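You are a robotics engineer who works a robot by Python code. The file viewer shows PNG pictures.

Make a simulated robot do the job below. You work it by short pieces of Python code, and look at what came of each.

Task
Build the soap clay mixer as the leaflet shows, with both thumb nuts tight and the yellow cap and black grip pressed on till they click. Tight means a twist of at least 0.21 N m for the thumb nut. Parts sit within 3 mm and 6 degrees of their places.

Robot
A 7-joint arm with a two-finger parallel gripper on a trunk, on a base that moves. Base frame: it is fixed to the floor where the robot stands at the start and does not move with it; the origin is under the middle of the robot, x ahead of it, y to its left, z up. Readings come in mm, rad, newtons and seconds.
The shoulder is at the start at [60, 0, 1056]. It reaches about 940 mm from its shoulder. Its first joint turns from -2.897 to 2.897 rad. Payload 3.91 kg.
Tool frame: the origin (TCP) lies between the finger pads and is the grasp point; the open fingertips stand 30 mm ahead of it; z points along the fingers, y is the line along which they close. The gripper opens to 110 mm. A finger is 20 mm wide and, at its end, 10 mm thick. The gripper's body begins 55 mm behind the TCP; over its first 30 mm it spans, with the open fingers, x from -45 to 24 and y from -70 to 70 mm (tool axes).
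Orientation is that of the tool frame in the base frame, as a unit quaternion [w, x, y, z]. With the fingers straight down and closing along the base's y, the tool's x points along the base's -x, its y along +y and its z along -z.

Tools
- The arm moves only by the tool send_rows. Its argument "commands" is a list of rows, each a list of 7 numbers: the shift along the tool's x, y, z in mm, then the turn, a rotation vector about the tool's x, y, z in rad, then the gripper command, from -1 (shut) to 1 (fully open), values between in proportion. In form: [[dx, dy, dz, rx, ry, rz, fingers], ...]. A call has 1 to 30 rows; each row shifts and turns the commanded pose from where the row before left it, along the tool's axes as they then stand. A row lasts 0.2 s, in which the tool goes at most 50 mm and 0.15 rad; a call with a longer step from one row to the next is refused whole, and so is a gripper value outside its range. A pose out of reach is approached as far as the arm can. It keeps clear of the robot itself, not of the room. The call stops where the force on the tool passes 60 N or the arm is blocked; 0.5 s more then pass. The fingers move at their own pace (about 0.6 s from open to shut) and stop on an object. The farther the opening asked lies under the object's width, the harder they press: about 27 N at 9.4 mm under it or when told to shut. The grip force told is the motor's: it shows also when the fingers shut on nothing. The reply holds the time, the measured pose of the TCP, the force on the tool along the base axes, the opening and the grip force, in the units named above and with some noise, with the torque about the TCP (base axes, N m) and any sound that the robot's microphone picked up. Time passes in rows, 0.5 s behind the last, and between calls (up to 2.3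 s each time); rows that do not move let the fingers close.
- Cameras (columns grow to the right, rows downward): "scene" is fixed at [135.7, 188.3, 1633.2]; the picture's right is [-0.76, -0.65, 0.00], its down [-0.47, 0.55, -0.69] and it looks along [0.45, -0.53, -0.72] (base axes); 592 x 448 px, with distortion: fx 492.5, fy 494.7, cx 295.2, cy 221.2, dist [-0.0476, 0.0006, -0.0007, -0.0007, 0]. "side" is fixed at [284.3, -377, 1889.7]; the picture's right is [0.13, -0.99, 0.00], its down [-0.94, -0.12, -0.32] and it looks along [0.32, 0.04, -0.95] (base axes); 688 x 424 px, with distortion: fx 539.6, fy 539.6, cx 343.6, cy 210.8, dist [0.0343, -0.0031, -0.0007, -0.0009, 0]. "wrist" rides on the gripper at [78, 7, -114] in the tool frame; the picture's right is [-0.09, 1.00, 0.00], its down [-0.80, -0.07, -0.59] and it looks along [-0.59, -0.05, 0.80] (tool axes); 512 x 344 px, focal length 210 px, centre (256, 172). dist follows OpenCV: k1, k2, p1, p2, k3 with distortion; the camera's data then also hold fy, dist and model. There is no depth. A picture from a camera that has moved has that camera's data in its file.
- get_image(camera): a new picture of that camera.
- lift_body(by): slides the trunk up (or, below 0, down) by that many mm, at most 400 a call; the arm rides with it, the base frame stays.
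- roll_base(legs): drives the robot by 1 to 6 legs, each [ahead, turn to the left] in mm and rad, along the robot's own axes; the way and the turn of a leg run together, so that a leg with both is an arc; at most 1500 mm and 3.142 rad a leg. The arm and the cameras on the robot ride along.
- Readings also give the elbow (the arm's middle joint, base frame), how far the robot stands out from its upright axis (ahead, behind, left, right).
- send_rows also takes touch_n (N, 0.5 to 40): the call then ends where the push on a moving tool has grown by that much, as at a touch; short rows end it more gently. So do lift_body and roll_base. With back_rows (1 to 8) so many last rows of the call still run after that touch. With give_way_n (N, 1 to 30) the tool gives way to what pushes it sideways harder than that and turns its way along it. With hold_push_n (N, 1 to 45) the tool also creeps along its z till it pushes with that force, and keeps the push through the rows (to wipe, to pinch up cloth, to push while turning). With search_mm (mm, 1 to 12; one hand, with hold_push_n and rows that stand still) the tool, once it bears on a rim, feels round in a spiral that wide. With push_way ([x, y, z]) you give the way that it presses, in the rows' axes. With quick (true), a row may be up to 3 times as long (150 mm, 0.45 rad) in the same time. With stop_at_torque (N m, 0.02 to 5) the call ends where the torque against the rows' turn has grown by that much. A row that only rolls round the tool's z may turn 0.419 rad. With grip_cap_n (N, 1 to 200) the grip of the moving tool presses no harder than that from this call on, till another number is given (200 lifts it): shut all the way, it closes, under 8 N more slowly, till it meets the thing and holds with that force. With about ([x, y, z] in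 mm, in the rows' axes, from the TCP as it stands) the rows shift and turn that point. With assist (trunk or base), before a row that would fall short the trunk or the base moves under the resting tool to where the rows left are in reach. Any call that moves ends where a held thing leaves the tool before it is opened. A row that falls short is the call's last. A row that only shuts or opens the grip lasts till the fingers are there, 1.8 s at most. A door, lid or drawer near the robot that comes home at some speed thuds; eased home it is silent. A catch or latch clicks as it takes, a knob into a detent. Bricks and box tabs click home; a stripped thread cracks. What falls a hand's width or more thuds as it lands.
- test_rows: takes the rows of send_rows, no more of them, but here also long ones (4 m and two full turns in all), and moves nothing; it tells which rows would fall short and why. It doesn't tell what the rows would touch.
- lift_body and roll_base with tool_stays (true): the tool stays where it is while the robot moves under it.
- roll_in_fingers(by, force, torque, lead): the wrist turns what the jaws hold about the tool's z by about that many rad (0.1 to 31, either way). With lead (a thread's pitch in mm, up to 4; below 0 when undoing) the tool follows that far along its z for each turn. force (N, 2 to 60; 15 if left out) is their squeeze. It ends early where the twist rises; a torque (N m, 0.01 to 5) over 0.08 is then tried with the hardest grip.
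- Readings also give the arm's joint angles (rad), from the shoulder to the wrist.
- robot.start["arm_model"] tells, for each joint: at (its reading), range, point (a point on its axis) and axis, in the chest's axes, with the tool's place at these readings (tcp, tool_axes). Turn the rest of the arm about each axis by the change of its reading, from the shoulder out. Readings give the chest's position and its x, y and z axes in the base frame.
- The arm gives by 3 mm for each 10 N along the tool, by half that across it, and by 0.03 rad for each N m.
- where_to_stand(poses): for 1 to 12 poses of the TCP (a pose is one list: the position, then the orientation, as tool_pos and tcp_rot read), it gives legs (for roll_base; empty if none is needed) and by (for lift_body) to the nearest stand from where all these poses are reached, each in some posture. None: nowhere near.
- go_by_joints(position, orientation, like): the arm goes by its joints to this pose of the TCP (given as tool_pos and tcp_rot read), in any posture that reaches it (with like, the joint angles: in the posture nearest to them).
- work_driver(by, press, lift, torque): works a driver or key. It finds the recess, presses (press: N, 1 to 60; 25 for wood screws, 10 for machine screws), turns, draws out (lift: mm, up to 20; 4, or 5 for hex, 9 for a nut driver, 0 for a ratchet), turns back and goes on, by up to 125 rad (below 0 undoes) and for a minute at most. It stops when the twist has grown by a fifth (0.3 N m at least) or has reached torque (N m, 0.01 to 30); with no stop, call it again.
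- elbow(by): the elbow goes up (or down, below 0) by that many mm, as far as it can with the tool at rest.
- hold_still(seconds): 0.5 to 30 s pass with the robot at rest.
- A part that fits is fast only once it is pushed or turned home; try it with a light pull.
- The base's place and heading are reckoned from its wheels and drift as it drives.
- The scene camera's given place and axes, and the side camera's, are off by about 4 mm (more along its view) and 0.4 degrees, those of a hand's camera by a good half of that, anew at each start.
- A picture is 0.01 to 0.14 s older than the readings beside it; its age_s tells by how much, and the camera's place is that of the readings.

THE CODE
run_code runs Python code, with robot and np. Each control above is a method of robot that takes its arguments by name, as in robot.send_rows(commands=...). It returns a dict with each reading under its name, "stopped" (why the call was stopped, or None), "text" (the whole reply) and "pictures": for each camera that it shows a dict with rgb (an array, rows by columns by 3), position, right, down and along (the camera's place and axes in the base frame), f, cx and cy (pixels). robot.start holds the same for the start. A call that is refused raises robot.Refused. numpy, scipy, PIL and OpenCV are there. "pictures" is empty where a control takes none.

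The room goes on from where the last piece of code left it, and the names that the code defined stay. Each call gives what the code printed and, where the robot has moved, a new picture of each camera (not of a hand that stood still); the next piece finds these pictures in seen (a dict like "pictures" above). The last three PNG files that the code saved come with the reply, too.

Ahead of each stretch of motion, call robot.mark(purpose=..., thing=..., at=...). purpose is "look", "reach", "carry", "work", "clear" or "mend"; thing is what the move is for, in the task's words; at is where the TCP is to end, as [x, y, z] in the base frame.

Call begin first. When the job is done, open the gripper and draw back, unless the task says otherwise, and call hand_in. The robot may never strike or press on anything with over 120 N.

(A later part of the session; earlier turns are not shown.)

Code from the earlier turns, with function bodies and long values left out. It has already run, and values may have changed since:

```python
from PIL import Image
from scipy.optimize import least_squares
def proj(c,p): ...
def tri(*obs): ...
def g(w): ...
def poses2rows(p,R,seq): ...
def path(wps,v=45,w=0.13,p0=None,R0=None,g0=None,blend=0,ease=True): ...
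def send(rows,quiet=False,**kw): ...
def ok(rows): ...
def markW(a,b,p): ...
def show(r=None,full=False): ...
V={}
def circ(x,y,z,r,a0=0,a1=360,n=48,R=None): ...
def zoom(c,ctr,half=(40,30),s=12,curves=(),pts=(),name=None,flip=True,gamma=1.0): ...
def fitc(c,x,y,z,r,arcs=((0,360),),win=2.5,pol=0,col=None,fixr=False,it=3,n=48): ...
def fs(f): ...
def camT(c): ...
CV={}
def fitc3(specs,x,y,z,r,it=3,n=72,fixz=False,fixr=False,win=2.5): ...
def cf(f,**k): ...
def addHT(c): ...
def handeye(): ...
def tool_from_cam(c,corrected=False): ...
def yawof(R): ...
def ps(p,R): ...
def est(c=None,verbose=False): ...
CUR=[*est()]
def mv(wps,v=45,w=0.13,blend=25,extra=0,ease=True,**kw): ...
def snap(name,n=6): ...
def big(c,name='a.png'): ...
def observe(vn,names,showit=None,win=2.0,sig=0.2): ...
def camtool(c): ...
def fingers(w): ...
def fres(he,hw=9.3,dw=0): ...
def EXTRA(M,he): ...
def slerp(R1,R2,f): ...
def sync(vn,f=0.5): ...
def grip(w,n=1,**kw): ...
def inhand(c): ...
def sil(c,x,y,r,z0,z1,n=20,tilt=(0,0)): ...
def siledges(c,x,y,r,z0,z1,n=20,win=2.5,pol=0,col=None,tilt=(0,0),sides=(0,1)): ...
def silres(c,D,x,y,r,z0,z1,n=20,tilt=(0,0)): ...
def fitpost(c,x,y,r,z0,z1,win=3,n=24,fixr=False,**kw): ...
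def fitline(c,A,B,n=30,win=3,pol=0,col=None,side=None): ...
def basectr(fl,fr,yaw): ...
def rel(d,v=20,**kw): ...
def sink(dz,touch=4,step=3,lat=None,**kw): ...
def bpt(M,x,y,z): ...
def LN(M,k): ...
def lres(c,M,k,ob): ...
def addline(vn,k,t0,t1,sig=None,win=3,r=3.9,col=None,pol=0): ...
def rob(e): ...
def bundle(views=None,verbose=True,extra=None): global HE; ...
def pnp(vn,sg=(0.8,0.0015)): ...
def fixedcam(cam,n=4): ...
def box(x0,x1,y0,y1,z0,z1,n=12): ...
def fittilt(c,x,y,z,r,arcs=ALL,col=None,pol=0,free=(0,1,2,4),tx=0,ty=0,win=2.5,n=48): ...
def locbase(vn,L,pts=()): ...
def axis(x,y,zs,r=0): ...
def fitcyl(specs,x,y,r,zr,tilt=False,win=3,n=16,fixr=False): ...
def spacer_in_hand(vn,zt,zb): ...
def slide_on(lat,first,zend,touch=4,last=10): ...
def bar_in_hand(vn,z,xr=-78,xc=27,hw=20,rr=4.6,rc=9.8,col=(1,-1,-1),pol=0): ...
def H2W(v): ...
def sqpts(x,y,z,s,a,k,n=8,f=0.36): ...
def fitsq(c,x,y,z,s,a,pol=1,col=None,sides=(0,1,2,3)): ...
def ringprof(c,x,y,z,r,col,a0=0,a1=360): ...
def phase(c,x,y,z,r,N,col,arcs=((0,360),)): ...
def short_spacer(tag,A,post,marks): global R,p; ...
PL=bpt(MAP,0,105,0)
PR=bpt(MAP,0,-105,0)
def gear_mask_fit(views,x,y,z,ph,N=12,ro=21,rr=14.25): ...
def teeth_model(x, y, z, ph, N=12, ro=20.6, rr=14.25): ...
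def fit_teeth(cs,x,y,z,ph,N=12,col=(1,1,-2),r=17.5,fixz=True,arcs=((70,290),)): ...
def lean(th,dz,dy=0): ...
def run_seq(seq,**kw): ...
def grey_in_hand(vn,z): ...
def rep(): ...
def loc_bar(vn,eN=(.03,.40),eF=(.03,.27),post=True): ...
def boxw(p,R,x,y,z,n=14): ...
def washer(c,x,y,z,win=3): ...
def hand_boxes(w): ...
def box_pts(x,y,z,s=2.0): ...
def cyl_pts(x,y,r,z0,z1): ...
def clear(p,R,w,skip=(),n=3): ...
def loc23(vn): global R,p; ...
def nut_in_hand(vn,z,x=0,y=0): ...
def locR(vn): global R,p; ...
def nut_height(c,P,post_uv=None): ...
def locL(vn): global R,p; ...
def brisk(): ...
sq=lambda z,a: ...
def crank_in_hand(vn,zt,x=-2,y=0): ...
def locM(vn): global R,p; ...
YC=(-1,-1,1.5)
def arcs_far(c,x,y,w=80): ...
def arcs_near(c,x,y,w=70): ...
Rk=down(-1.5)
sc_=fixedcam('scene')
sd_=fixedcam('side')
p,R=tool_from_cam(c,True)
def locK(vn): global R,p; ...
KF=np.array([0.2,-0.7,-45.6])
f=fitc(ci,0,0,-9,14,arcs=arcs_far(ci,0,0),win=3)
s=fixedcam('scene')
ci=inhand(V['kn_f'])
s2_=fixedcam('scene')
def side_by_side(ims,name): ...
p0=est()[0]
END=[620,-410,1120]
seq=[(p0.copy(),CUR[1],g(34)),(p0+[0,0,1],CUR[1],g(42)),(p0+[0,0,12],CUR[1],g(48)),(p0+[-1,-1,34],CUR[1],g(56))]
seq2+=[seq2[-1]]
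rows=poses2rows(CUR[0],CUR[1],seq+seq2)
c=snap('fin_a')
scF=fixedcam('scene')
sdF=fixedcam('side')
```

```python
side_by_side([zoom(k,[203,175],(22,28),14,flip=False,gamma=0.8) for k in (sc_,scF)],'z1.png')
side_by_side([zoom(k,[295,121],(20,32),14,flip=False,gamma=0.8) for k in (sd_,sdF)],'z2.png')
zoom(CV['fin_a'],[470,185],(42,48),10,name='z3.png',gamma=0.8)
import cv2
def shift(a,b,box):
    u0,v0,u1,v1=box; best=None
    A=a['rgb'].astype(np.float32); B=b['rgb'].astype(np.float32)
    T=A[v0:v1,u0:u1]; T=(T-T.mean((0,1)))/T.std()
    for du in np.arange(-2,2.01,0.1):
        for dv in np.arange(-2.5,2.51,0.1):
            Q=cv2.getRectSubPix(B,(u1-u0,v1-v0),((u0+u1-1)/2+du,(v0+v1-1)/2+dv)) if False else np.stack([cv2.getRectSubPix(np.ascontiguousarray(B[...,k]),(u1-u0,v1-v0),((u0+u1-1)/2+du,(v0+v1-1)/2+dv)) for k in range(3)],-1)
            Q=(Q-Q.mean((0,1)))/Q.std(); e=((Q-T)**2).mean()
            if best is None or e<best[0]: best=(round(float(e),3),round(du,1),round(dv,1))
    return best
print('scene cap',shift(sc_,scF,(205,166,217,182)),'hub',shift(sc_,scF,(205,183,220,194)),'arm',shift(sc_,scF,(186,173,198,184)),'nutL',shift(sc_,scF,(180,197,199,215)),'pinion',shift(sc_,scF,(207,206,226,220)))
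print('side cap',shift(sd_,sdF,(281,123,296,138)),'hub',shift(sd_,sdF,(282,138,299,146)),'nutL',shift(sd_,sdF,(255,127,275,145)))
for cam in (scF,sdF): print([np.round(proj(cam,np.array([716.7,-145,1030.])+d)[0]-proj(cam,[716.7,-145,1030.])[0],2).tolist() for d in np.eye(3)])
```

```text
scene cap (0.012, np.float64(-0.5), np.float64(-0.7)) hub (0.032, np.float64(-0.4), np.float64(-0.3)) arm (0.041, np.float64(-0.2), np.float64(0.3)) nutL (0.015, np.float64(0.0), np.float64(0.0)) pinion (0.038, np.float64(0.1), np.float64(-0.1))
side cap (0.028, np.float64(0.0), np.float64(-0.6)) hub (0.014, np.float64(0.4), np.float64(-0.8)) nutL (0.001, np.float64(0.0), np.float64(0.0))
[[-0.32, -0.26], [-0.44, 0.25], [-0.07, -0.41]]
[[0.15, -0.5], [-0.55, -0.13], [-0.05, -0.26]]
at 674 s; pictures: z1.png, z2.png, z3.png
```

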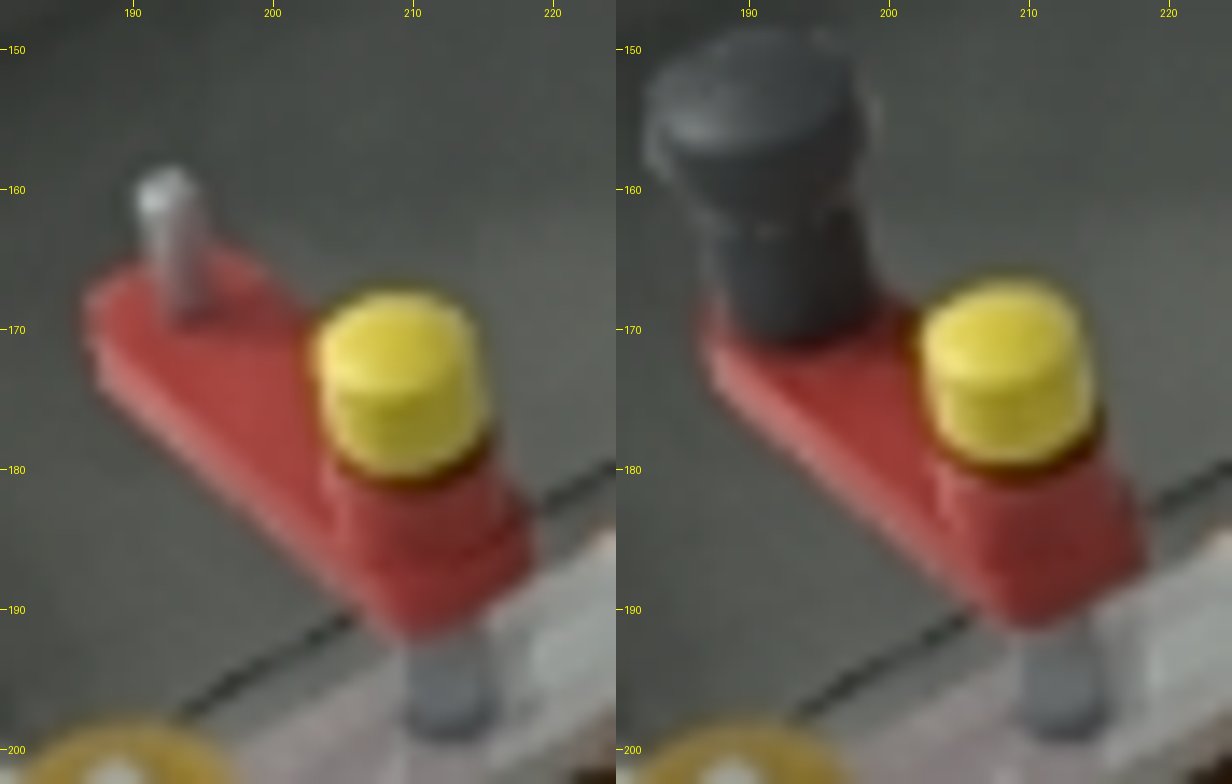

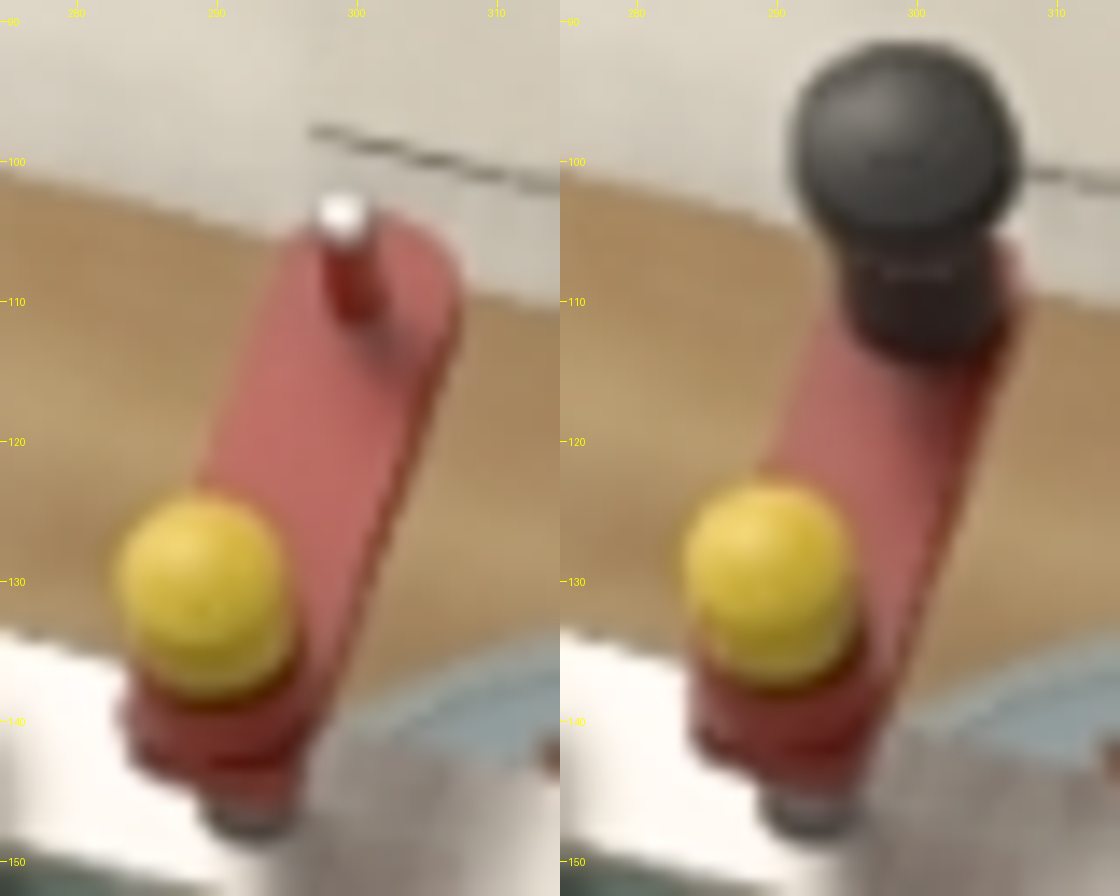

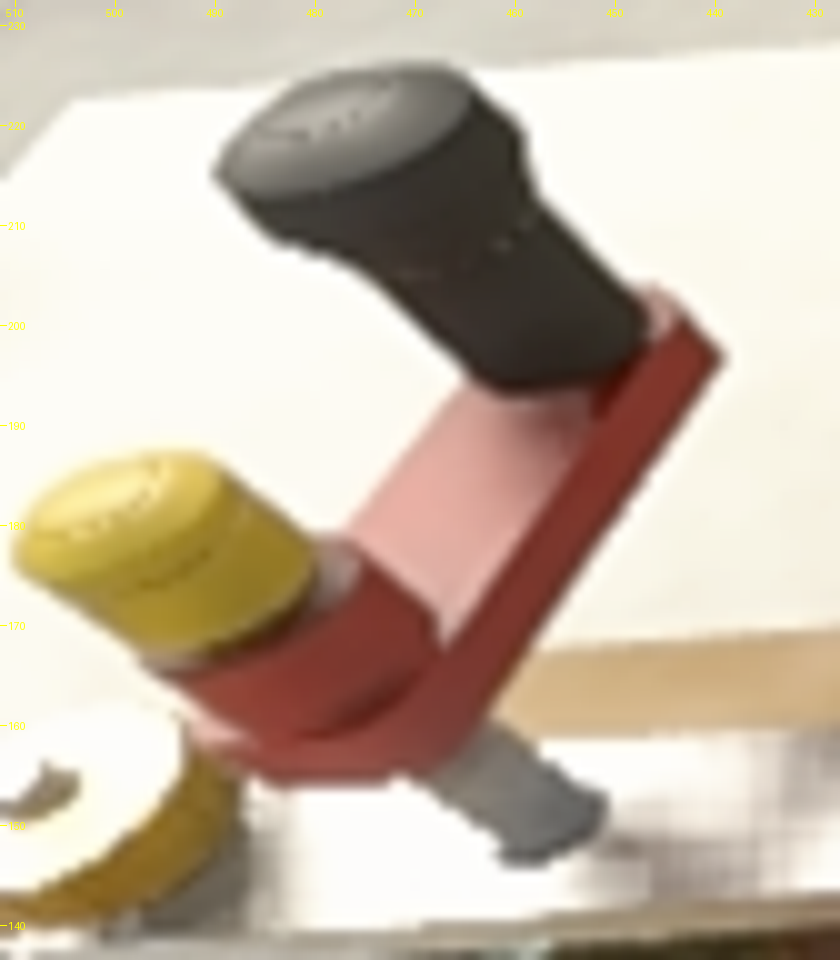

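```python
from scipy.ndimage import gaussian_filter, map_coordinates
def chan(c,w):
    A=c['rgb'].astype(float); A=A/np.array([A[...,k].mean() for k in range(3)])*100
    return gaussian_filter(A@np.array(w,float),0.5)
def shift2(a,b,box,w,mask=None):
    u0,v0,u1,v1=box; U,Vv=np.meshgrid(np.arange(u0,u1),np.arange(v0,v1)); U=U.ravel().astype(float); Vv=Vv.ravel().astype(float)
    if mask is not None: m=mask(U,Vv); U,Vv=U[m],Vv[m]
    A=chan(a,w); B=chan(b,w); T=map_coordinates(A,[Vv,U],order=3)
    f=lambda x:(map_coordinates(B,[Vv+x[1],U+x[0]],order=3)*x[2]+x[3]-T)
    s_=least_squares(f,[0,0,1,0],loss='soft_l1',f_scale=4); return s_.x[:2]
def solve3(ds,dd,P):
    J=np.vstack([np.array([proj(cam,np.array(P,float)+d)[0]-proj(cam,np.array(P,float))[0] for d in np.eye(3)]).T for cam in (scF,sdF)])
    x=np.linalg.lstsq(J,np.r_[ds,dd],rcond=None)[0]; return x.round(2),(J@x-np.r_[ds,dd]).round(2)
Yw=(0.2,0.8,-1); Rw=(1,-1,0)
for nm,bs,bd,w,P in (('cap',(201,164,218,183),(280,121,298,141),Yw,(716.7,-145,1047)),
                     ('crank rear',(203,184,222,196),(279,140,301,150),Rw,(706,-145,1020)),
                     ('pinion teeth',(206,209,224,221),(282,155,299,166),(-0.2,1,-0.8),(700,-145,960)),
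                     ('nutL',(179,196,199,216),(254,126,275,146),Yw,(717,-94,1000))):
    ds=shift2(sc_,scF,bs,w); dd=shift2(sd_,sdF,bd,w); print(nm,ds.round(2),dd.round(2),solve3(ds,dd,P))
for k,cam in (('pressed',s),('pulled',s2_),('final',scF)):
    print(k,'cap',shift2(sc_,cam,(201,164,218,183),Yw).round(2),'rear',shift2(sc_,cam,(203,184,222,196),Rw).round(2),'teeth',shift2(sc_,cam,(206,209,224,221),(-0.2,1,-0.8)).round(2),'arm',shift2(sc_,cam,(184,174,197,186),Rw).round(2))
side_by_side([zoom(k,[216,208],(16,16),14,flip=False,gamma=0.7) for k in (sc_,s,s2_,scF)],'z1.png')
side_by_side([zoom(k,[209,180],(14,18),16,flip=False,gamma=0.7) for k in (sc_,s,s2_,scF)],'z2.png')
```

```text
cap [-0.57 -0.6 ] [ 0.22 -0.97] (array([1.66, 0.03, 0.41]), array([-0.01, -0.01,  0.  ,  0.01]))
crank rear [-0.65 -0.72] [ 0.38 -0.86] (array([ 1.81, -0.16,  0.34]), array([ 0.11,  0.06, -0.04, -0.11]))
pinion teeth [ 0.04 -0.16] [-0.03  0.01] (array([-0.23, -0.05,  0.54]), array([ 0.02,  0.01, -0.01, -0.02]))
nutL [-0.02  0.1 ] [-0.  0.] (array([ 0.09,  0.06, -0.27]), array([-0.01, -0.01,  0.  ,  0.01]))
pressed cap [-0.22  0.12] rear [-0.33 -0.21] teeth [0.01 0.04] arm [6.53 6.01]
pulled cap [-0.7  -0.14] rear [-1.02 -1.89] teeth [-0.1  -0.17] arm [-0.52 -0.82]
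final cap [-0.57 -0.6 ] rear [-0.65 -0.72] teeth [ 0.04 -0.16] arm [0.19 0.55]
at 674 s; pictures: z1.png, z2.png
```

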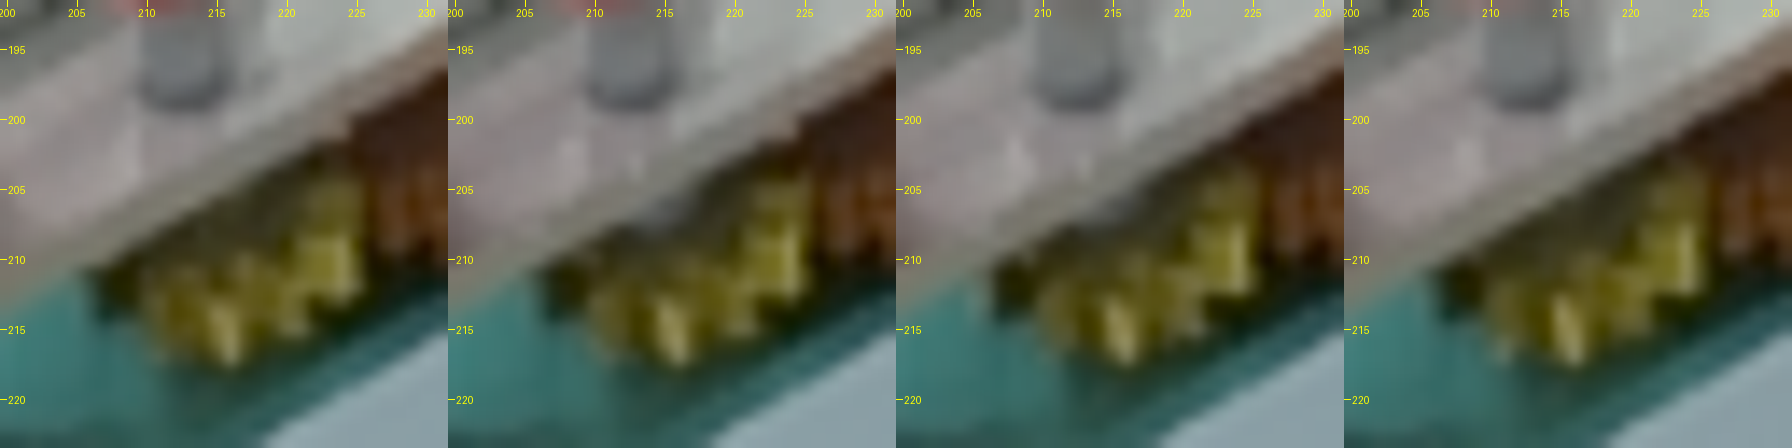

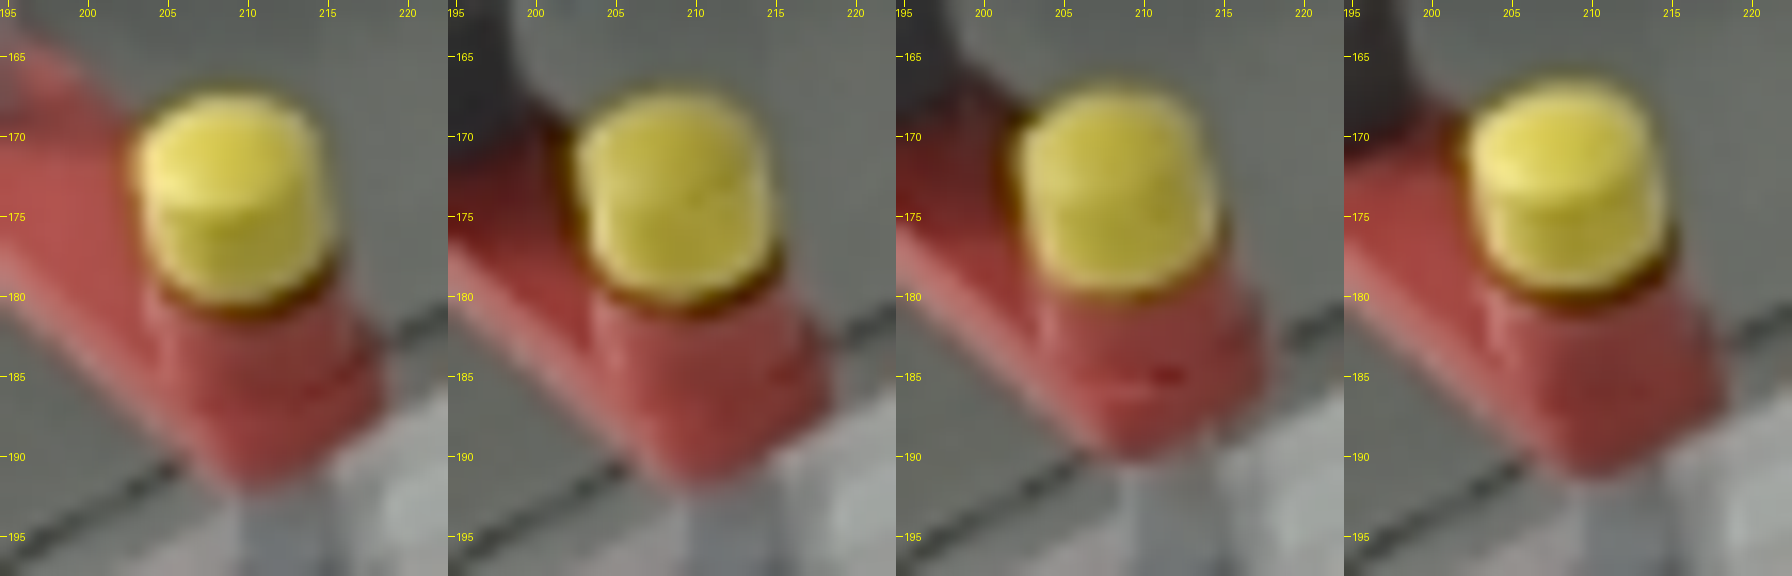

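```python
def cen(cam,ctr,z,r,**k):
    f=fitc(cam,ctr[0],ctr[1],z,r,fixr=True,**k); return f
fk1=fitc(sdF,775,-147,1059.5,14,arcs=arcs_far(sdF,775,-147),fixr=True,win=2.5); print('grip side',fs(fk1))
fk2=fitc(scF,775,-147,1059.5,14,arcs=arcs_far(scF,775,-147),fixr=True,win=2); print('grip scene',fs(fk2))
G,res=tri((sdF,*fk1['uv']),(scF,*fk2['uv'])); print('grip head',G.round(1),res)
fc1=fitc(sdF,718,-145,1052.6,10,arcs=arcs_far(sdF,718,-145),fixr=True,col=YC); fc2=fitc(scF,718,-145,1052.6,10,arcs=arcs_far(scF,718,-145),fixr=True,col=YC)
C,res=tri((sdF,*fc1['uv']),(scF,*fc2['uv'])); print('cap top',C.round(1),res)
print('crank yaw',np.degrees(np.arctan2(G[1]-C[1],G[0]-C[0])).round(1),'vs base',np.degrees(np.arctan2(-(PL[0]-PR[0]),PL[1]-PR[1])).round(1))
show()
```

```text
grip side x 775.75 y -146.53 z 1059.5 r 14.00 rms 0.14 n 21
grip scene x 776.44 y -146.61 z 1059.5 r 14.00 rms 0.26 n 21
grip head [ 775.8 -146.5 1059.8] [0.2, 0.2]
cap top [ 718.9 -144.7 1054. ] [0.0, 0.0]
crank yaw -1.8 vs base -1.5
t 673.7 W [619.5, -410.1, 1119.5] z [0.002, 0.004] yaw -1.56 F [0.7, -0.1, 0.4] M [0.02, 0.01, 0.0] w 110.1 0.1 | stop: None | q [0.175, 0.22, -0.14, 1.405, 0.037, 1.517, -0.302] elb [284.0, -296.0, 1305.0]
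   >> joints allow a turn about the tool's z of: [3.491, -2.793]
at 674 s; pictures: none, as the robot has not moved
```

Request:
hand_in()

```text
Handed in.
```

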